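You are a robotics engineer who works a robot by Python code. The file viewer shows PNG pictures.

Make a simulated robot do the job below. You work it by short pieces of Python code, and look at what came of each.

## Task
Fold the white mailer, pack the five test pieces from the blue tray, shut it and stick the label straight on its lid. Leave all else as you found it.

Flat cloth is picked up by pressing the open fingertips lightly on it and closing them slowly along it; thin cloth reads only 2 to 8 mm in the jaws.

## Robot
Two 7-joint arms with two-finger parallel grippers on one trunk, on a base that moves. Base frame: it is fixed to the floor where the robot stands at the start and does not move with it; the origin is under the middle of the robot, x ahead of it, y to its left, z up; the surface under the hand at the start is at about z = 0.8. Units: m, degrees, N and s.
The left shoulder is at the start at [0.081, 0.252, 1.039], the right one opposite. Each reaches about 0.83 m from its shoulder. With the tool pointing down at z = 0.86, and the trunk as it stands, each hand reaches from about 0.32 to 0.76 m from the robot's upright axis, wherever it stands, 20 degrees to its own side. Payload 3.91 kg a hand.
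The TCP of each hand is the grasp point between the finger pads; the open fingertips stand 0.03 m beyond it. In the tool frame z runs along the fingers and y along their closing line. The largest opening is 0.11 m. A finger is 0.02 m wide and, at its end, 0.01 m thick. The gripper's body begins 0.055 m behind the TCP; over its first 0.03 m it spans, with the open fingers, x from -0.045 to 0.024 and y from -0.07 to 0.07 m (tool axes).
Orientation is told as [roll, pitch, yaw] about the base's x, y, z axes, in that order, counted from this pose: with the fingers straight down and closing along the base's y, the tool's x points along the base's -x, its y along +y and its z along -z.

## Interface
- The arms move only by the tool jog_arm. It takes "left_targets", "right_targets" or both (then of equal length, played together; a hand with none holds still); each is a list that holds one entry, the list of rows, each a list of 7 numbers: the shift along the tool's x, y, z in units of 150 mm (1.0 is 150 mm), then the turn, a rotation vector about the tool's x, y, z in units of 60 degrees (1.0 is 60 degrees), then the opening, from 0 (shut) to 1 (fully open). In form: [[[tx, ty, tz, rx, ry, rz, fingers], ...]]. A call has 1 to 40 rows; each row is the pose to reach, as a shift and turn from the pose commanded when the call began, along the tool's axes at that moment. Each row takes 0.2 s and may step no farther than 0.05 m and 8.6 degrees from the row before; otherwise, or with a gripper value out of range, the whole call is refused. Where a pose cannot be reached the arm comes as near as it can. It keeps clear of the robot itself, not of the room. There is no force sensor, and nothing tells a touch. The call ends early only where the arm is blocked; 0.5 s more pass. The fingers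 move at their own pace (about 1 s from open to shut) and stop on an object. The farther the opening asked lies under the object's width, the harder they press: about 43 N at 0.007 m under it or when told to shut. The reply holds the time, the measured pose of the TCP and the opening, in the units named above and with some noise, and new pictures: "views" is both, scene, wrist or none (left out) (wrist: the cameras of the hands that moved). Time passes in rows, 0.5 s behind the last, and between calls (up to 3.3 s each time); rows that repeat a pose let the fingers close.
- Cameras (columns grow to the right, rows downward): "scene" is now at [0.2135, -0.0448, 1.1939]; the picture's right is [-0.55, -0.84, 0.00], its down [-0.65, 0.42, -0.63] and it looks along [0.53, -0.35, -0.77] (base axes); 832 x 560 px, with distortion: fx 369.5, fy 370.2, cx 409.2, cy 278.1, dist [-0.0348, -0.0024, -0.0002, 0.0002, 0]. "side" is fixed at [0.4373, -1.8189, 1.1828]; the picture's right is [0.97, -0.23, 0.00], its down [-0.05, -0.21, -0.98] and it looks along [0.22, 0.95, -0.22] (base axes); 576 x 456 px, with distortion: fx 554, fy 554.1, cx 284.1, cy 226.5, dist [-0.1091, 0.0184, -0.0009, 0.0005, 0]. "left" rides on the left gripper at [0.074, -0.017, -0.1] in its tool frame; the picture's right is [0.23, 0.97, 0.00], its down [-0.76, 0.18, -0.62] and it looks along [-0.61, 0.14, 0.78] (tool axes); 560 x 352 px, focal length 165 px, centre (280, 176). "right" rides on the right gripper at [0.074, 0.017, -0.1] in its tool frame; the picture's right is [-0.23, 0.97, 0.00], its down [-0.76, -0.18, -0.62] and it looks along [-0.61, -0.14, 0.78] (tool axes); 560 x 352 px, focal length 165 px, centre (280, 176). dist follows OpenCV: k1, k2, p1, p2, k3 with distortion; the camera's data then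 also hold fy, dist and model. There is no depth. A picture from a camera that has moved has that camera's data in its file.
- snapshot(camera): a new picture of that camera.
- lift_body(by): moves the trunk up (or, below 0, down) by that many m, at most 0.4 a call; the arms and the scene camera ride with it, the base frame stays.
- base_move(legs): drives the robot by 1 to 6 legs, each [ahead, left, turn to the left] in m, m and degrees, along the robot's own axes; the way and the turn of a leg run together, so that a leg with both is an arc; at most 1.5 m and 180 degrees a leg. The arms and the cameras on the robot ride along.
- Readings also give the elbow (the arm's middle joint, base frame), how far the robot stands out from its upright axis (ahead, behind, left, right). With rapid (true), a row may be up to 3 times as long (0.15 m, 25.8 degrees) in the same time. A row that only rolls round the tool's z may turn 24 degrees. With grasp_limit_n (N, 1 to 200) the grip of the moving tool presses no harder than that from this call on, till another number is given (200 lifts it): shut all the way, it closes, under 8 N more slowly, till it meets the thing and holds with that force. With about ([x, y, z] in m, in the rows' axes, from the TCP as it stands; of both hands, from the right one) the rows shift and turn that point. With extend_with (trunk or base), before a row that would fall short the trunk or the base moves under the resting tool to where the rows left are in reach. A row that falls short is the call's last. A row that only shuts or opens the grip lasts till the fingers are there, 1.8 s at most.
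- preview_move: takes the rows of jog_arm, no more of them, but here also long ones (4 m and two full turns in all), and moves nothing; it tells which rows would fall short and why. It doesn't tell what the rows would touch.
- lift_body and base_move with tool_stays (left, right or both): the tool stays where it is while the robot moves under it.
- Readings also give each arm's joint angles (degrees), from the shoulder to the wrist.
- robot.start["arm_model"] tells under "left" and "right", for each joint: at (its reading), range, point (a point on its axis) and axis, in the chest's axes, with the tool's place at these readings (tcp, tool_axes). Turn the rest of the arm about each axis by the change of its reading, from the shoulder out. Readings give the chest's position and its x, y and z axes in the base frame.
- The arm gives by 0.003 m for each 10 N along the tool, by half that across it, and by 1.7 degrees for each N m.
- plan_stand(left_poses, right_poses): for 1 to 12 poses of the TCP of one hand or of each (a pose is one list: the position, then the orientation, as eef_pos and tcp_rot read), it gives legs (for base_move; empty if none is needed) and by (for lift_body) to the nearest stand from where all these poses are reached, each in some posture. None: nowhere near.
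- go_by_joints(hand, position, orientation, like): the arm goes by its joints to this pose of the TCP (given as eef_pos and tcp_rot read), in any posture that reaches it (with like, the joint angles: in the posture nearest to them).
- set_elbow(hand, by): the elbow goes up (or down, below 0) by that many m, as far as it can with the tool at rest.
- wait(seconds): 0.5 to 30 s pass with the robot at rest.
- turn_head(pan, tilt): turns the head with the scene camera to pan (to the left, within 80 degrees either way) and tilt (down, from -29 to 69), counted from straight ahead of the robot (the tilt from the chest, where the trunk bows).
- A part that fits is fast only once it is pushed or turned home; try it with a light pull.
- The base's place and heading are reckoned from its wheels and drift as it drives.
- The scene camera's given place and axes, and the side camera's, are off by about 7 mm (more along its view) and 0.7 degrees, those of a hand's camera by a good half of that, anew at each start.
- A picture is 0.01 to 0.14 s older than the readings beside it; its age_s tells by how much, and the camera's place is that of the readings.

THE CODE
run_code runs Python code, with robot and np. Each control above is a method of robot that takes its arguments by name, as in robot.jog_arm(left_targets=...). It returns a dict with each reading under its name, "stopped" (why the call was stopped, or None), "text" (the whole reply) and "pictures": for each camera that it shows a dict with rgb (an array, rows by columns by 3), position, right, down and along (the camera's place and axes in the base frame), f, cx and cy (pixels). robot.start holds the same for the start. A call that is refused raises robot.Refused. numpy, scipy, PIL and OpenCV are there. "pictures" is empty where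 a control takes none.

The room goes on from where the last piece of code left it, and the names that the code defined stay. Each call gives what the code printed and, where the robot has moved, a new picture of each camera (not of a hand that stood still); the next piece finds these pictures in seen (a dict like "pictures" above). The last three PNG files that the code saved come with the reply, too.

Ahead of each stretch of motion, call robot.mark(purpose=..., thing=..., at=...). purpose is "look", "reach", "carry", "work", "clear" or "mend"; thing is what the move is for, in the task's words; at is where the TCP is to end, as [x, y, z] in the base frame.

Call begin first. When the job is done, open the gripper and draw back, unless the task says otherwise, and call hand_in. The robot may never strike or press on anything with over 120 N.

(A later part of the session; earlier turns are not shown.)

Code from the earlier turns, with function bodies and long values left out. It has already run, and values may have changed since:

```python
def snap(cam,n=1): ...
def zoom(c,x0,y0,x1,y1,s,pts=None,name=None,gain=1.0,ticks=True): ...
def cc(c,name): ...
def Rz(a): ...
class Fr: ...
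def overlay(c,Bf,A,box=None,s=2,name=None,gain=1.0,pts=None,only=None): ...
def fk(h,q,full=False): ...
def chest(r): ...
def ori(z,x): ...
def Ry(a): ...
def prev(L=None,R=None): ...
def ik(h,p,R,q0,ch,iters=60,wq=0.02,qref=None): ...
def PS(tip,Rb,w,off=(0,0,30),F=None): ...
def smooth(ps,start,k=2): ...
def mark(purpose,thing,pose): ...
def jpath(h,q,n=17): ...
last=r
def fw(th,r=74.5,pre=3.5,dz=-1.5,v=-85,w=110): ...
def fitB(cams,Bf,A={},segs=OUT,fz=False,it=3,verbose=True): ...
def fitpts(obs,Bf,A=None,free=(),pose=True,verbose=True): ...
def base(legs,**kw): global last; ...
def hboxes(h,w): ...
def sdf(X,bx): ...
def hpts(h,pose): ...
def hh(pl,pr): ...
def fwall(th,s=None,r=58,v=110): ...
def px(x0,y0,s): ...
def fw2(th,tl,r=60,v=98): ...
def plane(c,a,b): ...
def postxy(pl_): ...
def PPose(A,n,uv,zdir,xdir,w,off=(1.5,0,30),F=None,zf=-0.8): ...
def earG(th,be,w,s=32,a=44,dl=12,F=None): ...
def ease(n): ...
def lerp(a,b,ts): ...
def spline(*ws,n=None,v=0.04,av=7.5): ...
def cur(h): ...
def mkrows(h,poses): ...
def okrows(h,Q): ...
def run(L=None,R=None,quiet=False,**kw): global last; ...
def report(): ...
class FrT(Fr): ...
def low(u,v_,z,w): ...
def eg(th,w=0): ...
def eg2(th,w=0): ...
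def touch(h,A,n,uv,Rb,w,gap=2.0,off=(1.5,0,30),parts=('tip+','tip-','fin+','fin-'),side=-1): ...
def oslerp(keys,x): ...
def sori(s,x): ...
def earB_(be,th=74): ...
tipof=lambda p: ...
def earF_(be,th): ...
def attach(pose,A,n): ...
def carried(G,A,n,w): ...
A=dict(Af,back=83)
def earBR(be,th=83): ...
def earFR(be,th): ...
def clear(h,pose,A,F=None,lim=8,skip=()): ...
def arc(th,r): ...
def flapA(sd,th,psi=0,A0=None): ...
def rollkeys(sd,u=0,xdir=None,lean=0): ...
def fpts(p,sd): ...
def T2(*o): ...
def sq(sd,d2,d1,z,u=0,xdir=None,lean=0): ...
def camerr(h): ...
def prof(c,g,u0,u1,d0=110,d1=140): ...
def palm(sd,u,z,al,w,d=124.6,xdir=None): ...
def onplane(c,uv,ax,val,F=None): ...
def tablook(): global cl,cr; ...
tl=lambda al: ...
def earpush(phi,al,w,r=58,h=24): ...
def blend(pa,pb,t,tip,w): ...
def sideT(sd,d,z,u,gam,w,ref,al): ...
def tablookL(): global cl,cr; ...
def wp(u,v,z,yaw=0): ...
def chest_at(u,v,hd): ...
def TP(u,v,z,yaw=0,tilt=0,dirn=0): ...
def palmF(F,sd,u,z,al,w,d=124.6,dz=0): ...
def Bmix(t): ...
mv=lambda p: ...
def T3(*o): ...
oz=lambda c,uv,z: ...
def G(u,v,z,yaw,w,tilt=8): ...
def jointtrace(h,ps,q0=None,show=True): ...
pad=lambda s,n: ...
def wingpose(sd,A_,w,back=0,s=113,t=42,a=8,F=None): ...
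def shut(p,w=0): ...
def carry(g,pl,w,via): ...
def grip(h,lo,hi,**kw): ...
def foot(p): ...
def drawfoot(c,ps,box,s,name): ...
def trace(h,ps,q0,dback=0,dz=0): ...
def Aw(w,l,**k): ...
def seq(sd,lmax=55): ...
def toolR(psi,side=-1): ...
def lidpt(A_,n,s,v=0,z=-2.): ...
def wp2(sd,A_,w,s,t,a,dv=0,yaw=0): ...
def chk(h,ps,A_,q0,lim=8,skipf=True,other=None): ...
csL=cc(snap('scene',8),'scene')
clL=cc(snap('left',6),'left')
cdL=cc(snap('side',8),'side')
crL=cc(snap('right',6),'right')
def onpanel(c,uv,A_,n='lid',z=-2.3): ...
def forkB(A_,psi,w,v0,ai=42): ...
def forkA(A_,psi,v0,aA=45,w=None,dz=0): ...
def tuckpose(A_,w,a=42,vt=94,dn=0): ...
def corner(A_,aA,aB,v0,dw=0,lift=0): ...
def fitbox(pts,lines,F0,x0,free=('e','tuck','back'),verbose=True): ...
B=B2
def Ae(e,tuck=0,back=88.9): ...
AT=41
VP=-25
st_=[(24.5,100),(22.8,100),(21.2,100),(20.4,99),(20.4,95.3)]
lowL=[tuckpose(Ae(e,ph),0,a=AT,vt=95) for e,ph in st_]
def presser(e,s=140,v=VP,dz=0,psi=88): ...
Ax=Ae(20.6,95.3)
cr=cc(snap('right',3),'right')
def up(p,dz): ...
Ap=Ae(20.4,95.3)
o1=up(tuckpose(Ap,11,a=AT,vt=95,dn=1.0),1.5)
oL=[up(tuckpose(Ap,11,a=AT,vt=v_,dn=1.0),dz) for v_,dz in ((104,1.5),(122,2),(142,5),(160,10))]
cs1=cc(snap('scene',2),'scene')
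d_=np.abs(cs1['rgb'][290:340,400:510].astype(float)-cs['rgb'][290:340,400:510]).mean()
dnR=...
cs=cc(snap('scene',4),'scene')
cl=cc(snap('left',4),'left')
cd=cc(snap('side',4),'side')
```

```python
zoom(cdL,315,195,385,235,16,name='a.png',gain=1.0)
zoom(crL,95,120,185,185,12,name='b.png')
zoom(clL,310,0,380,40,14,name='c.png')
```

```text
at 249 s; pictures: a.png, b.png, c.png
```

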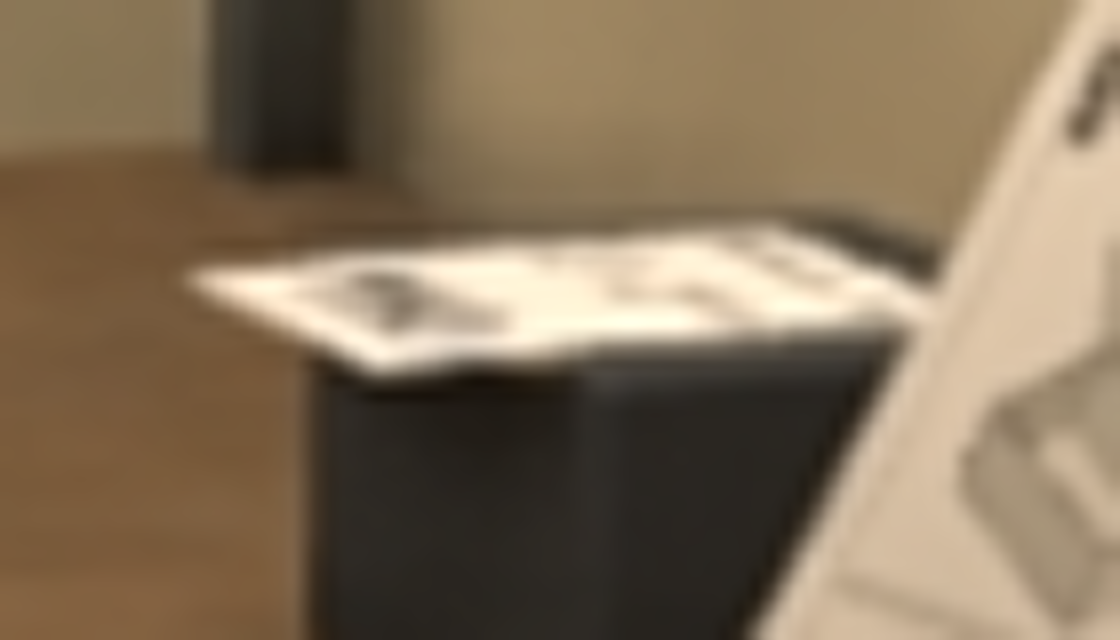

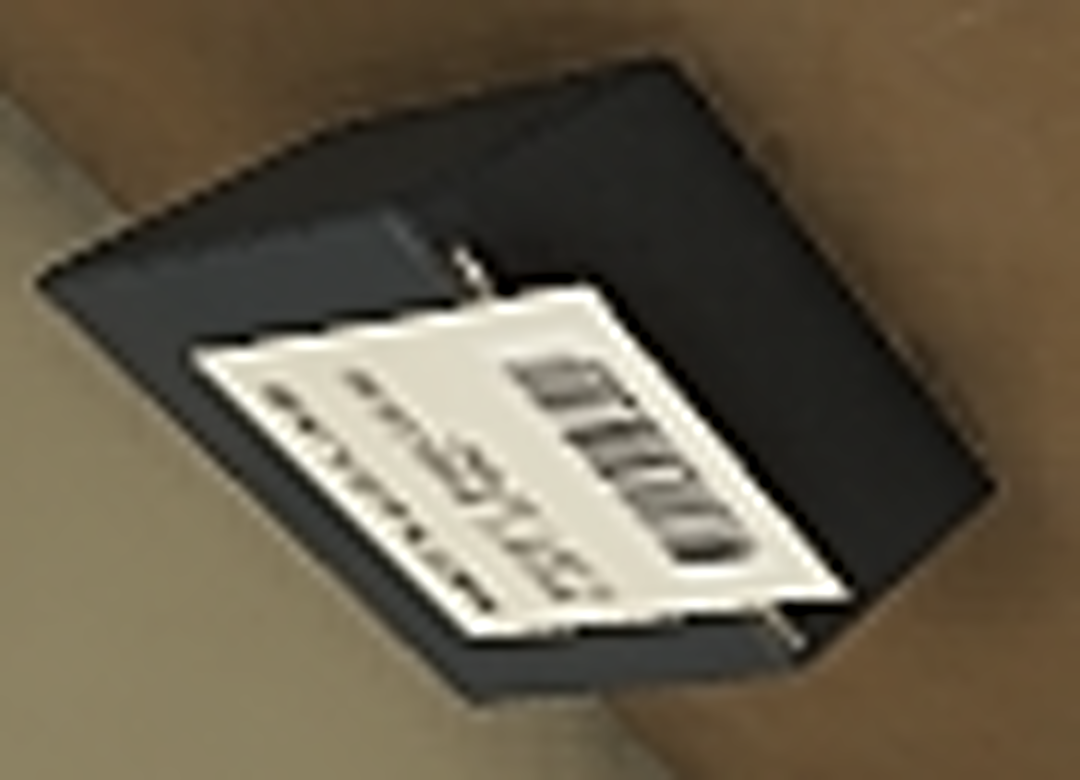

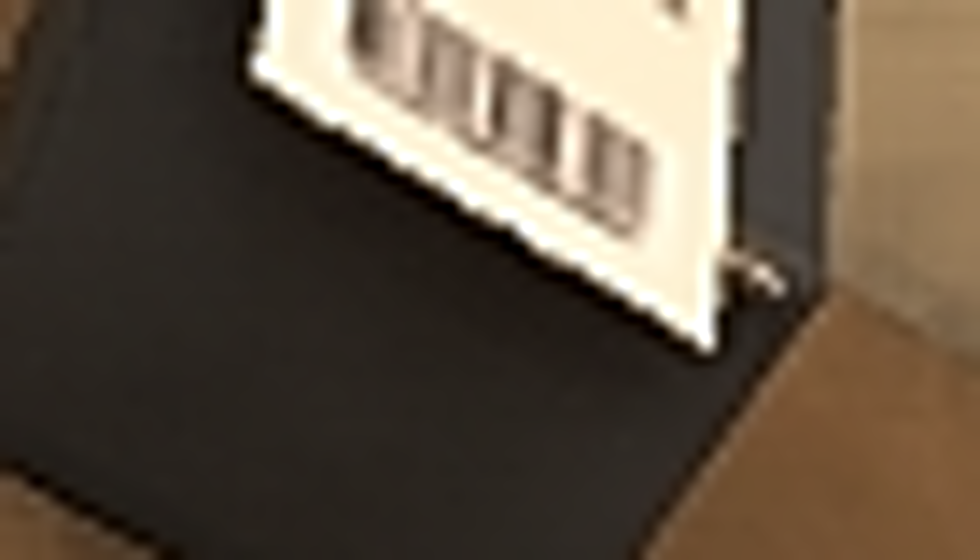

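```python
gs=px(345,62,12); gd=px(315,195,16); gr=px(95,120,12); gl=px(310,0,14)
LB={}
for n,o in dict(NL=[(csL,gs(226,557)),(cdL,gd(184,275)),(crL,gr(855,598)),(clL,gl(250,72))],NR=[(csL,gs(753,547)),(cdL,gd(372,376)),(crL,gr(590,284)),(clL,gl(712,352))],
  FL=[(csL,gs(270,187)),(cdL,gd(780,230)),(crL,gr(472,640))],FR=[(csL,gs(745,180)),(crL,gr(188,352))],rodL=[(csL,gs(160,475)),(crL,gr(805,645))],rodR=[(csL,gs(830,460)),(crL,gr(457,250)),(clL,gl(785,290))],
  dBL=[(csL,gs(160,880)),(crL,gr(995,485))],dBR=[(csL,gs(885,862)),(crL,gr(668,57))]).items():
    X,e=T3(*o); LB[n]=X; print(n,X,e)
print('side+scene only',T3((csL,gs(226,557)),(cdL,gd(184,275))),T3((csL,gs(753,547)),(cdL,gd(372,376))),T3((csL,gs(270,187)),(cdL,gd(780,230))))
for z in (67,69,71):
    Q=[oz(csL,gs(*q),z) for q in [(226,557),(753,547),(745,180),(270,187)]]
    print(z,Q,np.linalg.norm(Q[0]-Q[1]).round(1),np.linalg.norm(Q[3]-Q[2]).round(1),np.linalg.norm(Q[0]-Q[3]).round(1),np.degrees(np.arctan2(*((Q[2]+Q[3]-Q[0]-Q[1])[[1,0]]))).round(2),np.degrees(np.arctan2(*((Q[1]+Q[2]-Q[0]-Q[3])[[0,1]]*[1,-1]))).round(2))
fs=px(235,180,5)
for n,q,z in [('wFL',(126,600),76),('wFR',(1321,540),76),('wBL',(243,93),76),('wBR',(1197,50),76),('lidFL',(187,590),75),('lidFR',(1265,534),75),('lidBL',(285,96),77),('lidBR',(1158,55),77),('frontTop',(450,612),75),('frontTop',(1000,585),75)]: print(n,oz(cs,fs(*q),z))
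```

```text
NL [315.4  30.   72.4] [1.1 2.1 4.3 3.1]
NR [314.  -46.9  71.3] [0.9 2.1 3.9 3.4]
FL [434.5  27.9  70.8] [2.  1.7 3.3]
FR [408.5 -50.9  81. ] [0.6 0.6]
rodL [324.4  38.1  79.3] [0.3 0.3]
rodR [325.8 -57.9  78.1] [1.8 1.3 1.8]
dBL [342.   47.3   3.2] [0.9 0.9]
dBR [326.5 -68.2  12.6] [0.4 0.4]
side+scene only (array([317.1,  29.3,  71.5]), array([0.6, 0.6])) (array([315.2, -47.8,  70.1]), array([0.5, 0.5])) (array([434.6,  25.9,  71.8]), array([0.5, 0.5]))
67 [array([324.3,  29.9,  67. ]), array([322. , -48.1,  67. ]), array([441.3, -51.8,  67. ]), array([444.3,  26.6,  67. ])] 78.0 78.5 120.0 -1.68 -1.94
69 [array([320.5,  29.6,  69. ]), array([318.2, -47.9,  69. ]), array([436.8, -51.6,  69. ]), array([439.8,  26.3,  69. ])] 77.5 78.0 119.3 -1.69 -1.95
71 [array([316.7,  29.3,  71. ]), array([314.4, -47.8,  71. ]), array([432.3, -51.5,  71. ]), array([435.3,  25.9,  71. ])] 77.1 77.5 118.6 -1.72 -1.96
wFL [-85.9 127.4  76. ]
wFR [ -83.4 -130.6   76. ]
wBL [ 77.6 128.8  76. ]
wBR [  80.3 -128.5   76. ]
lidFL [-83.3 115.1  75. ]
lidFR [ -80.4 -119.    75. ]
lidBL [ 74.5 116.8  77. ]
lidBR [  77.6 -117.4   77. ]
frontTop [-91.8  57.4  75. ]
frontTop [-90.8 -60.   75. ]
at 249 s; pictures: none, as the robot has not moved
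```

```python
LW={k:B.w(oz(csL,gs(*q),71)/1000) for k,q in dict(NL=(226,557),NR=(753,547),FR=(745,180),FL=(270,187)).items()}
RODW=[B.w(oz(csL,gs(*q),69.5)/1000) for q in [(160,475),(830,460)]]
o=B.w(np.array([-2.9,-0.7,0])/1000); Bprev=B; B=Fr(o[0],o[1],B.a+0.57,B.o[2])
print({k:(B.l(v)*1000).round(1) for k,v in LW.items()},[(B.l(v)*1000).round(1) for v in RODW])
r0=cur('right'); t0=tipof(r0)
waitR=PS((25,-125,125),toolR(86),0,off=(1.5,0,30))
pathR=[up(r0,6)]+spline(up(r0,6),blend(r0,waitR,0.3,t0+[4,-8,32],0),waitR,v=0.036)
mark('clear','lid of the mailer',waitR)
r=run(R=pathR)
cs=cc(snap('scene',5),'scene'); cl=cc(snap('left',4),'left'); cd=cc(snap('side',6),'side')
zoom(cs,235,180,525,345,5,name='a.png',gain=1.2); zoom(cl,0,30,330,230,4,name='b.png'); zoom(cd,160,180,290,280,8,name='c.png')
```

```text
{'NL': array([319.9,  26.8,  71. ]), 'NR': array([316.8, -50.3,  71. ]), 'FR': array([434.7, -55.1,  71. ]), 'FL': array([438.4,  22.2,  71. ])} [array([347.9,  37.4,  69.5]), array([344.6, -63.3,  69.5])]
t 250.1 left tip [-74.9 162.3 100.6] err [0.7 0.9 0.2] [-0.2  0.4  0.1] w 0.011 q [ 80.  74. -66. 109.  -7.  54. -90.]
t 250.1 right tip [  26.9 -125.   120.8] err [ 1.8 -1.5 -4.2] [-0.1 -0.2 -0.2] w 0.0003 q [137.  22. -94.  87.  99. -90. -28.]
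at 250 s; pictures: scene, right, side, a.png, b.png, c.png
```

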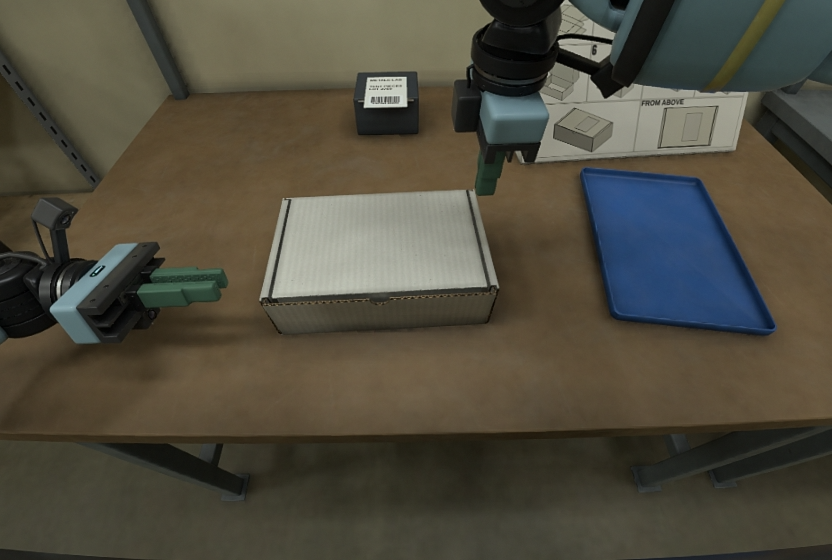

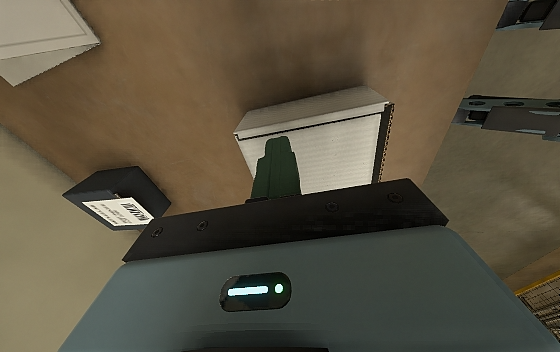

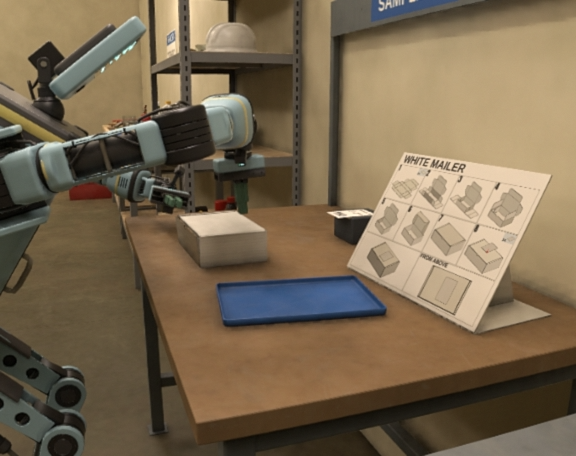

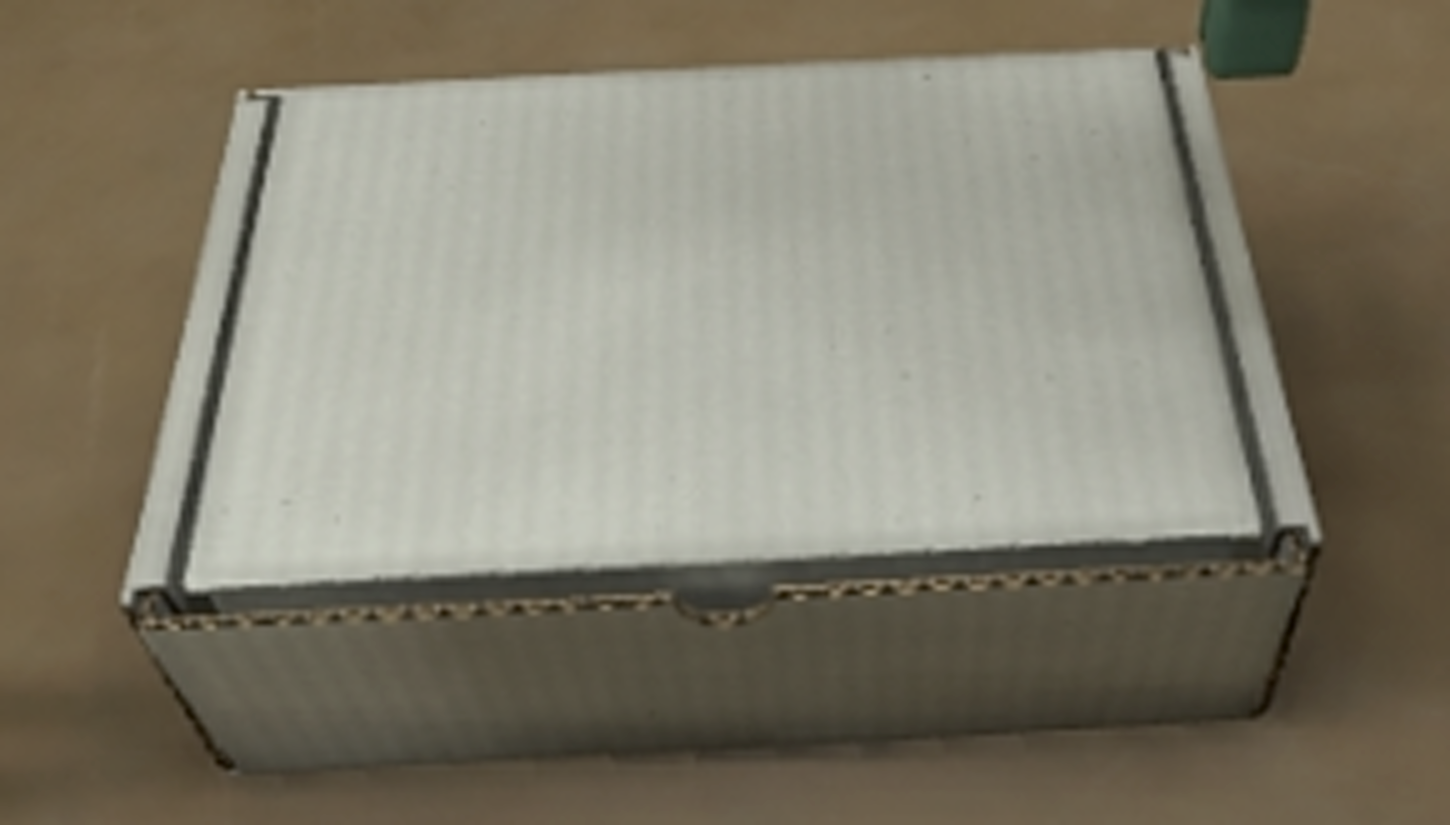

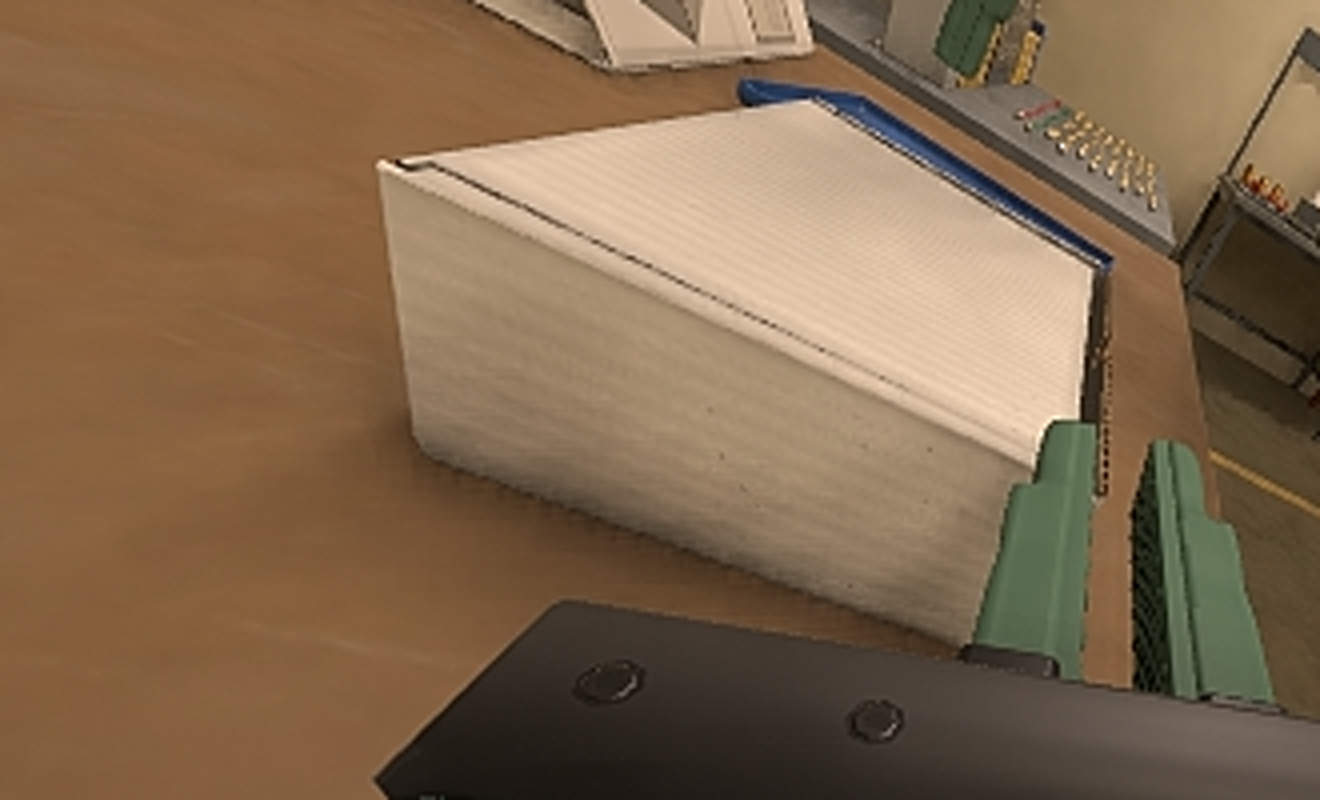

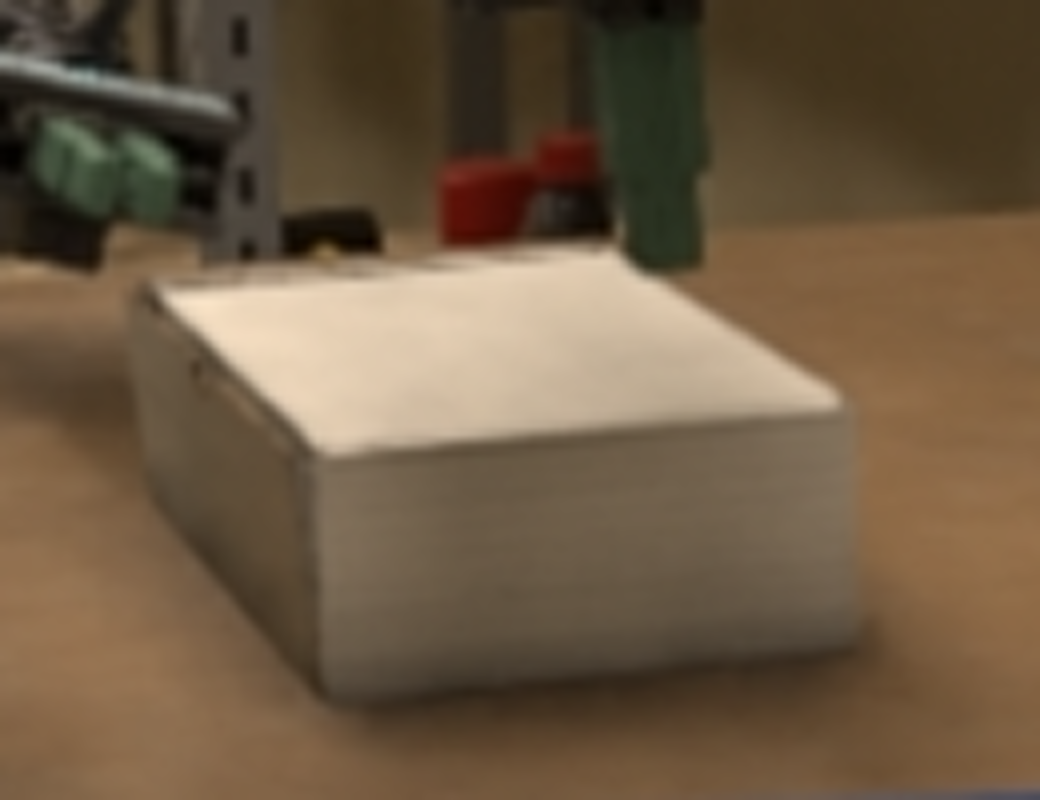

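```python
A.update(Ae(-1,87))
LN=B.l((LW['NL']+LW['NR'])/2)*1000; dL=B.R.T@(LW['FL']+LW['FR']-LW['NL']-LW['NR']); LY=np.degrees(np.arctan2(dL[1],dL[0]))-0.1; print(LN,LY)
def labR(yaw,al,gam=25,side=1):
    g=np.radians(gam); return Rz(yaw)@Ry(al)@ori((np.cos(g),-np.sin(g),0),side*np.array([np.sin(g),np.cos(g),0]))
print(Ry(10)@[1,0,0])
def labpose(tip,yaw,al,w,gam=25,side=1): return PS(tip,labR(yaw,al,gam,side),w,off=(1.5,0,30))
l0=cur('left')
for side in (1,-1):
  for gam in (15,25):
    tipP=LN+Rz(LY)@[15,0,-2]
    pre=labpose(tipP-Rz(LY)@[42,-12,0],LY,15,24,gam,side); gp=labpose(tipP,LY,15,24,gam,side)
    path=spline(l0,blend(l0,pre,0.35,(20,150,140),16),blend(l0,pre,0.85,(190,55,122),24),pre,v=0.04,av=8)+[gp]
    plc=labpose((-44,-19.4,90),0,7,0,gam,side)
    back=spline(gp,up(gp,45),labpose((150,-15,135),0,10,0,gam,side),up(plc,25),plc)
    o=trace('left',path+back,last['left_joint angles'])
    i=len(path)-1
    print(side,gam,len(path),'pick',o[i][0].round(),round(o[i][1],3),'elbow',(B.l(o[i][2][3])*1000).round(),'place',o[-1][0].round(),round(o[-1][1],3),'max',round(max(x[1] for x in o),3),clear('left',gp,A,lim=25),clear('left',plc,A,lim=12))
    print('   ',prev(L=path+back))
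```

```text
[318.3492 -11.7176  71.    ] -2.3895682389365422
[ 0.9848  0.     -0.1736]
1 15 16 pick [ 97.   3. -51.  47.   5. -26. -43.] 0.0 elbow [-133.  213.  116.] place [ 50.  13. -57. 135. -38. -74. -43.] 0.0 max 0.0 {'back/wrist': 14.3, 'lid/wrist': 14.3, 'wL/wrist': 21.7} {'front/fin-': 6.9, 'lid/tip-': 7.0, 'lid/fin-': 7.0, 'tuck/tip-': 9.3, 'tuck/fin-': 5.2}
    every row is in reach
1 25 16 pick [103.   9. -67.  44.  33. -14. -53.] 0.0 elbow [-122.  242.  143.] place [ 57.  24. -59. 138. -26. -68. -37.] 0.0 max 0.0 {'back/wrist': 14.8, 'lid/wrist': 14.8, 'wL/wrist': 24.1} {'front/fin-': 6.9, 'lid/tip-': 6.8, 'lid/fin-': 6.5, 'tuck/tip-': 9.3, 'tuck/fin-': 5.2}
    every row is in reach
-1 15 17 pick [ 110.    8.  -87.   47. -164.   25.   -8.] 0.06 elbow [-113.  236.  173.] place [ 150.   -7. -140.  135. -164.  104.   64.] 0.002 max 0.09 {'back/wrist': 14.3, 'lid/wrist': 14.3, 'wL/wrist': 21.1, 'sL/wrist': 24.2, 'iL/wrist': 24.2} {'front/fin+': 6.9, 'lid/tip+': 7.0, 'lid/fin+': 7.0, 'tuck/tip+': 9.3, 'tuck/fin+': 5.2}
    left hand would fall short: row 15, 16, 17, 18, 19, 20, 21, 22, 23, 24, 25, 26, 27, 28, 29 (row 15: joint 5 at its end (1 is at the shoulder); short by 0.023 m and 3.0 degrees; another posture of the arm reaches the last pose; with extend_with the robot looks for a place from which the rows are in reach)
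-1 25 16 pick [  98.    6.  -51.   44. -142.   17.  -75.] 0.0 elbow [-130.  229.  121.] place [  13.  -23.  -23.  138. -164.   50. -124.] 0.083 max 0.145 {'back/wrist': 14.8, 'lid/wrist': 14.8, 'wL/wrist': 24.1} {'front/fin+': 6.9, 'lid/tip+': 6.8, 'lid/fin+': 6.5, 'tuck/tip+': 9.3, 'tuck/fin+': 5.2}
    left hand would fall short: row 20, 21, 22, 23, 24, 25, 26, 27, 28 (row 20: joint 5 at its end (1 is at the shoulder); short by 0.022 m and 1.0 degrees; another posture of the arm reaches the last pose; with extend_with the robot looks for a place from which the rows are in reach)
at 250 s; pictures: scene, side
```

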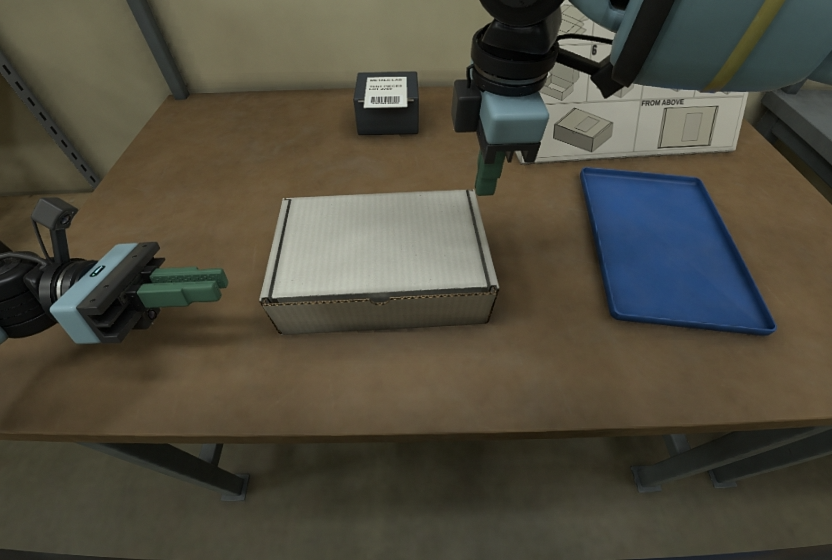

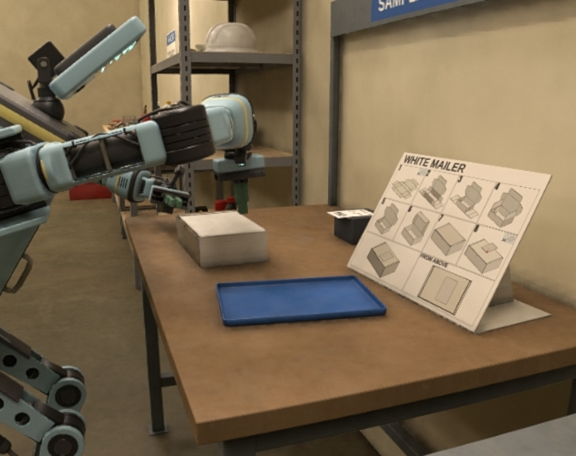

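```python
def trace0(h,ps,q0,wq=0.0,sub=1):
    ch=chest(last); q=np.array(q0,float); out=[]
    for p in ps:
        q,e,pts=ik(h,p[0],p[1],q,ch,iters=12,wq=wq); out.append((q.copy(),e,pts))
    return out
def fore(x):
    P=np.array([B.l(p)*1000 for p in x[2]]); el,wr=P[3],P[5]; d=(el-wr)/np.linalg.norm(el-wr); bx=np.array([[-90,84],[-129,129],[-2,78]])
    S=np.array([wr+d*s for s in range(0,330,10)]); rad=np.interp(range(0,330,10),[0,60,90,170,220,330],[45,45,62,62,50,55])
    return round(float((sdf(S,bx)-rad).min()),0),round(float((S[:,2]-rad)[S[:,0]>-230].min()),0) if (S[:,0]>-230).any() else None,el.round(),wr.round()
print((B.l(last['left_elbow'])*1000).round(),fore(trace0('left',[cur('left')],last['left_joint angles'])[0]))
# check of the min-norm guess on the earlier flap fold
Bsave=B; 
ps=[tuckpose(Ae(e,ph),0,a=44) for e,ph in [(21.6,1),(22.3,9),(23.2,17),(24.3,26),(25.5,35),(26.6,44),(27.6,53),(28.4,62),(29,71),(29.5,80),(29.8,88),(30,94),(30,99)]]
ps=[(p[0]-B.R@np.array([.010,.036,0]),p[1],0) for p in ps]
print(trace0('left',ps,[108,69,-91,124,1,35,4])[-1][0].round(),'actual [88 62 -71 114 -13 40 -76]')
for al,gam in ((15,25),(20,25),(20,32)):
    tipP=LN+Rz(LY)@[15,0,-2]
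    pre=labpose(tipP-Rz(LY)@[36,-14,0],LY,al,24,gam); gp=labpose(tipP,LY,al,24,gam)
    path=spline(l0,blend(l0,pre,0.35,(20,160,145),16),blend(l0,pre,0.85,(190,60,125),24),pre,v=0.04,av=8)+[gp]
    o=trace0('left',path,last['left_joint angles'])
    print(al,gam)
    for p,x in list(zip(path,o))[1::2]+[(path[-1],o[-1])]: print('  ',tipof(p).round(),x[0].round(),round(x[1],3),fore(x),clear('left',p,A,lim=14))
```

```text
[-327.  541.  175.] (208.0, 55.0, array([-326.,  542.,  175.]), array([-73., 381., 100.]))
[ 85.  63. -69. 118. -15.  35. -77.] actual [88 62 -71 114 -13 40 -76]
15 25
   [-38. 164. 127.] [ 81.  74. -65. 110.   1.  46. -82.] 0.0 (209.0, 67.0, array([-326.,  543.,  177.]), array([-72., 381., 112.])) {}
   [  4. 162. 144.] [ 82.  72. -64. 110.   8.  35. -75.] 0.0 (198.0, 74.0, array([-319.,  539.,  174.]), array([-67., 368., 120.])) {}
   [ 47. 153. 144.] [ 82.  68. -63. 111.  15.  22. -69.] 0.0 (175.0, 72.0, array([-303.,  529.,  162.]), array([-60., 344., 122.])) {}
   [ 91. 128. 141.] [ 82.  61. -60. 111.  22.   5. -66.] 0.0 (132.0, 69.0, array([-276.,  506.,  137.]), array([-47., 299., 128.])) {}
   [141.  92. 134.] [ 81.  48. -54. 107.  25. -14. -63.] 0.0 (80.0, 50.0, array([-237.,  458.,  101.]), array([-23., 239., 139.])) {'oL/body': 13.4, 'sL/body': 13.4}
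   [204.  52. 121.] [ 85.  33. -51.  95.  24. -27. -59.] 0.0 (39.0, 24.0, array([-191.,  385.,   81.]), array([ 24., 174., 149.])) {'back/body': 0.5, 'lid/body': 0.4, 'eBL/body': 4.7, 'wL/body': 1.4, 'oL/body': 1.0, 'sL/body': 0.6, 'iL/body': 0.6}
   [267.  18.  88.] [ 89.  20. -52.  75.  23. -27. -58.] 0.0 (3.0, 27.0, array([-159.,  314.,   83.]), array([ 80., 125., 132.])) {'back/wrist': 7.8, 'lid/wrist': 7.9, 'eBL/wrist': 12.7, 'wL/wrist': 10.2, 'oL/wrist': 9.0, 'sL/wrist': 9.4, 'iL/wrist': 9.4}
   [333. -14.  69.] [100.   7. -59.  44.  35. -16. -64.] 0.0 (-16.0, 62.0, array([-126.,  236.,  131.]), array([144.,  87., 121.])) {}
   [333. -14.  69.] [100.   7. -59.  44.  35. -16. -64.] 0.0 (-16.0, 62.0, array([-126.,  236.,  131.]), array([144.,  87., 121.])) {}
20 25
   [-38. 164. 127.] [ 81.  74. -65. 110.   1.  45. -81.] 0.0 (210.0, 68.0, array([-327.,  543.,  179.]), array([-73., 381., 113.])) {}
   [  3. 162. 144.] [ 83.  73. -65. 111.   7.  34. -73.] 0.0 (199.0, 78.0, array([-320.,  540.,  177.]), array([-69., 368., 124.])) {}
   [ 46. 154. 144.] [ 84.  69. -65. 112.  13.  20. -66.] 0.0 (176.0, 78.0, array([-305.,  531.,  168.]), array([-62., 345., 129.])) {}
   [ 90. 130. 141.] [ 86.  62. -64. 112.  19.   3. -60.] 0.0 (136.0, 79.0, array([-275.,  510.,  151.]), array([-49., 300., 137.])) {}
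   [139.  94. 134.] [ 88.  51. -61. 108.  23. -15. -55.] 0.0 (88.0, 74.0, array([-231.,  468.,  127.]), array([-24., 241., 150.])) {}
   [202.  53. 122.] [ 92.  37. -61.  96.  26. -29. -50.] 0.0 (53.0, 60.0, array([-181.,  402.,  116.]), array([ 24., 176., 164.])) {'back/body': 9.2, 'lid/body': 9.2, 'eBL/body': 13.8, 'wL/body': 10.6, 'oL/body': 10.2, 'sL/body': 10.0, 'iL/body': 10.0}
   [266.  18.  89.] [ 96.  23. -62.  75.  28. -29. -50.] 0.0 (21.0, 62.0, array([-146.,  329.,  117.]), array([ 84., 125., 148.])) {}
   [333. -14.  69.] [105.   8. -70.  43.  46. -18. -61.] 0.0 (3.0, 81.0, array([-118.,  241.,  157.]), array([149.,  87., 137.])) {}
   [333. -14.  69.] [105.   8. -70.  43.  46. -18. -61.] 0.0 (3.0, 81.0, array([-118.,  241.,  157.]), array([149.,  87., 137.])) {}
20 32
   [-38. 165. 127.] [ 82.  74. -65. 109.  -0.  46. -80.] 0.0 (211.0, 70.0, array([-325.,  542.,  179.]), array([-69., 382., 115.])) {}
   [  4. 162. 144.] [ 85.  72. -66. 109.   4.  36. -69.] 0.0 (202.0, 80.0, array([-316.,  538.,  178.]), array([-61., 371., 127.])) {}
   [ 47. 153. 144.] [ 88.  69. -67. 109.   8.  24. -59.] 0.0 (182.0, 81.0, array([-298.,  530.,  172.]), array([-51., 350., 131.])) {}
   [ 91. 129. 140.] [ 93.  63. -71. 108.  11.   9. -49.] 0.0 (145.0, 85.0, array([-267.,  511.,  167.]), array([-36., 308., 139.])) {}
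   [140.  93. 133.] [100.  54. -76. 104.  17.  -5. -41.] 0.0 (99.0, 93.0, array([-222.,  476.,  167.]), array([ -9., 253., 151.])) {}
   [204.  52. 121.] [106.  41. -81.  92.  26. -15. -36.] 0.0 (60.0, 103.0, array([-170.,  420.,  175.]), array([ 40., 193., 161.])) {'back/body': 10.1, 'lid/body': 10.8, 'eBL/body': 12.9, 'wL/body': 11.5, 'oL/body': 9.3, 'sL/body': 9.6, 'iL/body': 9.9}
   [267.  18.  88.] [110.  28. -87.  72.  34. -13. -34.] 0.0 (25.0, 93.0, array([-132.,  350.,  182.]), array([ 98., 147., 145.])) {}
   [333. -14.  69.] [ 123.    6. -126.   38.   61.    8.  -23.] 0.0 (23.0, 88.0, array([-106.,  229.,  230.]), array([162., 110., 133.])) {}
   [333. -14.  69.] [ 123.    6. -126.   38.   61.    8.  -23.] 0.0 (23.0, 88.0, array([-106.,  229.,  230.]), array([162., 110., 133.])) {}
at 250 s; pictures: none, as the robot has not moved
```

```python
def fkpose(h,q,w):
    cp,cR=chest(last); p,R,pts,axs=fk(h,q,True); return (cp+cR@p,cR@R,w/110),(np.array(q),0,cp+pts@cR.T)
AL,GM=17,25
tipP=LN+Rz(LY)@[15,0,-2]
gp=labpose(tipP,LY,AL,24,GM); pre=labpose(tipP-Rz(LY)@[34,-14,0],LY,AL,24,GM); via=labpose(tipP-Rz(LY)@[60,-24,-28],LY,AL,24,GM)
qc=np.array(last['left_joint angles'])
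for qref in ([125,15,-115,60,80,-30,-90],[125,15,-115,60,-80,30,60],[135,10,-135,60,100,-30,-100]):
    qv,e,pts=ik('left',via[0],via[1],qref,chest(last),iters=80,qref=np.array(qref,float))
    print('via',qv.round(),round(e,4),fore((qv,e,pts)))
    for t in np.linspace(0.1,1,10):
        p,x=fkpose('left',qc+(qv-qc)*t,11); print('    ',tipof(p).round(),fore(x)[:2],clear('left',p,A,lim=30,skip=('wL','wR','eBL','eFL','iL','base')),hh(p,cur('right')))
    o=trace0('left',[pre,gp],qv); print([ (x[0].round(),round(x[1],4),fore(x)) for x in o])
```

```text
via [ 98.  22. -64.  74.  24. -30. -42.] 0.0 (20.0, 71.0, array([-140.,  321.,  127.]), array([ 87., 114., 155.]))
     [-22. 147. 108.] (191.0, 53.0) {'oL/tip-': 27.9, 'sL/tip-': 27.9} 243.6
     [ 30. 133. 116.] (171.0, 50.0) {'oL/tip-': 25.6, 'sL/tip-': 25.6} 227.5
     [ 79. 121. 122.] (149.0, 48.0) {'oL/tip-': 28.8, 'sL/tip-': 29.0} 215.7
     [124. 109. 126.] (125.0, 48.0) {} 209.7
     [164.  98. 128.] (99.0, 50.0) {'back/block': 26.9, 'oL/block': 25.0, 'sL/block': 25.3} 213.7
     [199.  85. 127.] (73.0, 54.0) {'back/block': 24.4, 'oL/block': 23.3, 'sL/block': 25.2} 205.7
     [228.  70. 123.] (49.0, 58.0) {'back/block': 23.3, 'lid/block': 26.4, 'oL/block': 23.6, 'sL/block': 26.5} 198.2
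     [250.  54. 116.] (30.0, 63.0) {'back/flange': 21.1, 'back/wrist': 2.9, 'lid/flange': 25.6, 'lid/wrist': 10.2, 'oL/flange': 19.6, 'oL/wrist': 1.3, 'sL/flange': 21.0, 'sL/wrist': 2.4} 190.9
     [266.  34. 107.] (23.0, 67.0) {'back/wrist': 17.0, 'lid/wrist': 17.0, 'oL/wrist': 18.8, 'sL/wrist': 18.6} 173.6
     [274.  13.  97.] (20.0, 71.0) {} 151.2
[(array([ 99.,  17., -66.,  62.,  25., -23., -44.]), np.float64(0.0), (-5.0, 65.0, array([-133.,  290.,  126.]), array([113., 103., 127.]))), (array([106.,   9., -74.,  44.,  37., -14., -50.]), np.float64(0.0), (-4.0, 74.0, array([-118.,  244.,  156.]), array([146.,  87., 127.])))]
via [  93.   19.  -54.   74. -154.   33.  126.] 0.0 (12.0, 44.0, array([-147.,  307.,  101.]), array([ 87., 114., 155.]))
     [-54. 146.  66.] (190.0, 55.0) {'front/tip+': 26.3, 'lid/tip+': 28.5, 'lid/tip-': 28.5, 'oL/tip+': 17.5, 'oL/tip-': 18.1, 'sL/tip+': 17.5, 'sL/tip-': 18.2, 'table/block': 29.0} 263.9
     [-23. 132.  36.] (169.0, 51.0) {'lid/tip+': 21.6, 'oL/tip+': 0.8, 'oL/fin+': 25.6, 'oL/tip-': 4.0, 'sL/tip+': 21.5, 'sL/fin+': 28.3, 'table/tip-': 22.5, 'table/fin-': 28.4, 'table/body': 9.1, 'table/block': 13.8, 'table/wrist': 29.0} 254.8
     [ 15. 119.  13.] (146.0, 49.0) {'oL/tip+': -3.8, 'oL/fin+': 8.5, 'oL/tip-': -4.5, 'oL/fin-': 17.6, 'table/tip+': 13.2, 'table/fin+': 24.6, 'table/tip-': -0.5, 'table/fin-': 8.4, 'table/knu-': 22.0, 'table/body': -6.0, 'table/block': 5.2, 'table/flange': 29.0, 'table/wrist': 28.6} 244.6
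     [ 57. 107.  -1.] (122.0, 49.0) {'back/tip+': 18.0, 'back/fin+': 23.8, 'back/tip-': 8.8, 'back/fin-': 18.3, 'oL/tip+': -1.2, 'oL/fin+': -3.7, 'oL/knu+': 28.0, 'oL/tip-': -4.7, 'oL/fin-': 6.2, 'oL/body': 20.2, 'sL/body': 20.2, 'table/tip+': 0.2, 'table/fin+': 14.0, 'table/tip-': -14.4, 'table/fin-': -3.4, 'table/knu-': 14.2, 'table/body': -13.3, 'table/block': 2.6, 'table/flange': 28.2} 240.8
     [101.  96.  -5.] (97.0, 50.0) {'back/tip+': -0.6, 'back/fin+': -6.7, 'back/knu+': 13.1, 'back/tip-': 5.1, 'back/fin-': 2.4, 'back/knu-': 28.6, 'back/body': 10.9, 'lid/body': 4.8, 'oL/tip+': 13.2, 'oL/fin+': -6.3, 'oL/knu+': 10.3, 'oL/tip-': 6.7, 'oL/fin-': 1.6, 'oL/knu-': 26.3, 'oL/body': -3.4, 'oL/block': 20.8, 'sL/fin+': 28.1, 'sL/knu+': 26.5, 'sL/body': -3.6, 'sL/block': 29.8, 'table/tip+': -3.6, 'table/fin+': 11.5, 'table/tip-': -18.8, 'table/fin-': -6.6, 'table/knu-': 13.3, 'table/body': -13.8, 'table/block': 5.5} 241.0
     [145.  83.  -1.] (73.0, 50.0) {'back/fin+': 20.9, 'back/knu+': 10.6, 'back/fin-': 25.8, 'back/knu-': 21.4, 'back/body': -7.7, 'back/block': 3.7, 'lid/knu+': 23.3, 'lid/body': -5.2, 'lid/block': 12.5, 'oL/fin+': 22.2, 'oL/knu+': 11.1, 'oL/fin-': 25.3, 'oL/knu-': 20.7, 'oL/body': -7.9, 'oL/block': -4.3, 'oL/flange': 24.4, 'sL/knu+': 23.9, 'sL/body': -5.2, 'sL/block': 7.4, 'sL/flange': 24.4, 'table/tip+': 2.1, 'table/fin+': 17.4, 'table/tip-': -13.8, 'table/fin-': -1.6, 'table/knu-': 19.0, 'table/body': -8.6, 'table/block': 13.5} 220.0
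     [186.  69.  13.] (49.0, 46.0) {'back/body': 14.8, 'back/block': -5.7, 'back/flange': 11.1, 'lid/body': 19.4, 'lid/block': -1.6, 'lid/flange': 18.4, 'oL/body': 14.4, 'oL/block': -5.5, 'oL/flange': 9.1, 'sL/body': 16.9, 'sL/block': -2.9, 'sL/flange': 10.1, 'table/tip+': 17.0, 'table/tip-': 0.0, 'table/fin-': 11.3, 'table/body': 1.8, 'table/block': 26.7} 209.7
     [222.  53.  35.] (31.0, 43.0) {'back/body': 22.2, 'back/block': 11.5, 'back/flange': 8.4, 'back/wrist': 20.9, 'lid/body': 26.0, 'lid/block': 14.1, 'lid/flange': 14.6, 'lid/wrist': 19.9, 'oL/body': 22.0, 'oL/block': 19.9, 'oL/flange': 7.7, 'oL/wrist': 9.7, 'sL/body': 28.6, 'sL/block': 23.2, 'sL/flange': 9.8, 'sL/wrist': 9.7, 'table/tip-': 21.8, 'table/body': 17.3} 197.4
     [252.  35.  64.] (24.0, 43.0) {'back/flange': 22.8, 'back/wrist': 10.2, 'lid/flange': 22.8, 'lid/wrist': 10.0, 'oL/flange': 27.8, 'oL/wrist': 13.5, 'sL/flange': 27.2, 'sL/wrist': 13.0} 171.9
     [274.  13.  97.] (12.0, 44.0) {} 151.2
[(array([  94.,   14.,  -56.,   62., -152.,   25.,  124.]), np.float64(0.0), (-12.0, 50.0, array([-140.,  279.,  105.]), array([113., 102., 127.]))), (array([ 102.,    8.,  -62.,   44., -141.,   17.,  116.]), np.float64(0.0), (-9.0, 69.0, array([-123.,  238.,  139.]), array([146.,  87., 127.])))]
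via [100.  23. -67.  74.  24. -29. -39.] 0.0 (23.0, 78.0, array([-138.,  324.,  133.]), array([ 87., 114., 155.]))
     [-22. 147. 107.] (191.0, 53.0) {'oL/tip-': 27.3, 'sL/tip-': 27.3} 244.1
     [ 29. 133. 114.] (171.0, 50.0) {'oL/tip-': 23.7, 'sL/tip-': 23.7} 228.1
     [ 77. 121. 119.] (149.0, 48.0) {'back/tip-': 27.6, 'lid/tip-': 28.7, 'oL/tip-': 25.9, 'sL/tip-': 26.0} 216.5
     [122. 109. 123.] (125.0, 48.0) {} 210.1
     [162.  96. 124.] (99.0, 50.0) {'back/block': 25.9, 'oL/block': 24.0, 'sL/block': 24.0} 213.5
     [197.  83. 123.] (73.0, 54.0) {'back/block': 22.0, 'lid/block': 27.7, 'oL/block': 21.0, 'sL/block': 22.9} 205.6
     [226.  69. 119.] (49.0, 60.0) {'back/block': 21.1, 'back/flange': 29.7, 'lid/block': 24.3, 'oL/block': 21.5, 'oL/flange': 28.8, 'sL/block': 24.4} 197.8
     [249.  52. 113.] (29.0, 65.0) {'back/flange': 19.9, 'back/wrist': 2.3, 'lid/flange': 24.4, 'lid/wrist': 10.1, 'oL/flange': 18.4, 'oL/wrist': 0.5, 'sL/flange': 19.7, 'sL/wrist': 1.3} 190.5
     [265.  33. 106.] (22.0, 72.0) {'back/wrist': 16.5, 'lid/wrist': 16.5, 'oL/wrist': 18.3, 'sL/wrist': 18.2} 173.6
     [274.  13.  97.] (23.0, 78.0) {} 151.2
[(array([100.,  17., -68.,  62.,  25., -22., -41.]), np.float64(0.0), (-4.0, 67.0, array([-131.,  292.,  132.]), array([113., 103., 127.]))), (array([107.,   9., -76.,  44.,  36., -14., -47.]), np.float64(0.0), (-3.0, 75.0, array([-117.,  245.,  160.]), array([146.,  87., 127.])))]
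at 250 s; pictures: none, as the robot has not moved
```

```python
def selfmotion(h,pose,q0,sgn,n=60,step=2.5):
    ch=chest(last); q=ik(h,pose[0],pose[1],q0,ch,iters=30,wq=0)[0]; out=[]; prevn=None
    for i in range(n):
        pf,Rf,pts,axs=fk(h,q,True); J=np.r_[np.cross(axs,pf-pts).T,0.3*axs.T]; nv=np.linalg.svd(J)[2][-1]
        if prevn is None:
            z0=(ch[1]@pts[3])[2]; z1=(ch[1]@fk(h,q+nv,True)[2][3])[2]; nv=nv*np.sign(z1-z0)*sgn
        elif nv@prevn<0: nv=-nv
        prevn=nv; q,e,P=ik(h,pose[0],pose[1],q+nv*step,ch,iters=8,wq=0); out.append((q.copy(),e,P))
        if e>2e-3: break
    return out
print('grasp'); G_=selfmotion('left',gp,[106,9,-74,44,37,-14,-50],1,n=70,step=4)
for x in G_[::5]: print(x[0].round(),round(x[1],4),fore(x))
print('now'); N_=selfmotion('left',cur('left'),qc,1,n=40,step=4)
for x in N_[::4]: print(x[0].round(),round(x[1],4),fore(x))
```

```text
grasp
[107.   9. -76.  44.  36. -14. -47.] 0.0 (-3.0, 75.0, array([-117.,  245.,  160.]), array([146.,  87., 127.]))
[110.  10. -86.  44.  31. -11. -31.] 0.0 (2.0, 80.0, array([-113.,  248.,  176.]), array([146.,  87., 127.]))
[113.  10. -95.  44.  23. -10. -15.] 0.0 (6.0, 82.0, array([-110.,  247.,  189.]), array([146.,  87., 127.]))
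[ 116.   10. -102.   44.   13.   -9.    1.] 0.0 (9.0, 82.0, array([-109.,  246.,  200.]), array([146.,  87., 127.]))
[ 118.    9. -108.   44.    4.   -9.   17.] 0.0 (12.0, 82.0, array([-107.,  243.,  210.]), array([146.,  87., 127.]))
[ 120.    8. -114.   44.   -7.   -9.   33.] 0.0 (14.0, 82.0, array([-106.,  239.,  219.]), array([146.,  87., 127.]))
[ 122.    7. -121.   44.  -16.   -9.   49.] 0.0 (17.0, 82.0, array([-106.,  235.,  228.]), array([146.,  87., 127.]))
[ 125.    6. -128.   44.  -25.  -10.   65.] 0.0 (20.0, 82.0, array([-105.,  228.,  238.]), array([146.,  87., 127.]))
[ 127.    3. -136.   44.  -33.  -12.   81.] 0.0 (23.0, 82.0, array([-106.,  218.,  249.]), array([146.,  87., 127.]))
[ 130.    0. -147.   44.  -38.  -15.   96.] 0.0 (26.0, 82.0, array([-107.,  204.,  260.]), array([146.,  87., 127.]))
[ 130.    0. -147.   44.  -38.  -15.   97.] 0.0016 (26.0, 83.0, array([-107.,  204.,  261.]), array([146.,  87., 128.]))
[ 130.    0. -147.   44.  -38.  -15.   97.] 0.0016 (26.0, 83.0, array([-107.,  204.,  261.]), array([146.,  87., 128.]))
[ 130.    0. -147.   44.  -38.  -15.   97.] 0.0016 (26.0, 83.0, array([-107.,  204.,  261.]), array([146.,  87., 128.]))
[ 130.    0. -147.   44.  -38.  -15.   97.] 0.0016 (26.0, 83.0, array([-107.,  204.,  261.]), array([146.,  87., 128.]))
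now
[ 83.  74. -69. 109.  -6.  54. -91.] 0.0 (208.0, 55.0, array([-325.,  542.,  178.]), array([-73., 381., 100.]))
[ 92.  75. -80. 109.  -2.  53. -95.] 0.0 (208.0, 55.0, array([-320.,  543.,  192.]), array([-73., 381., 100.]))
[102.  75. -92. 109.   2.  53. -99.] 0.0 (208.0, 55.0, array([-314.,  543.,  205.]), array([-73., 381., 100.]))
[ 112.   74. -103.  109.    6.   54. -102.] 0.0 (208.0, 55.0, array([-309.,  542.,  218.]), array([-73., 381., 100.]))
[ 122.   73. -115.  109.   10.   54. -106.] 0.0 (208.0, 55.0, array([-303.,  541.,  232.]), array([-73., 381., 100.]))
[ 131.   72. -126.  109.   14.   55. -110.] 0.0 (208.0, 55.0, array([-295.,  538.,  247.]), array([-73., 381., 100.]))
[ 139.   69. -137.  109.   20.   56. -115.] 0.0 (208.0, 55.0, array([-286.,  533.,  265.]), array([-73., 381., 100.]))
[ 146.   66. -147.  109.   25.   58. -120.] 0.0003 (208.0, 55.0, array([-275.,  525.,  284.]), array([-73., 381., 100.]))
[ 146.   66. -147.  109.   26.   58. -120.] 0.0007 (208.0, 56.0, array([-275.,  525.,  284.]), array([-73., 381., 101.]))
[ 146.   66. -147.  109.   26.   58. -120.] 0.0007 (208.0, 56.0, array([-275.,  525.,  284.]), array([-73., 381., 101.]))
at 250 s; pictures: none, as the robot has not moved
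```

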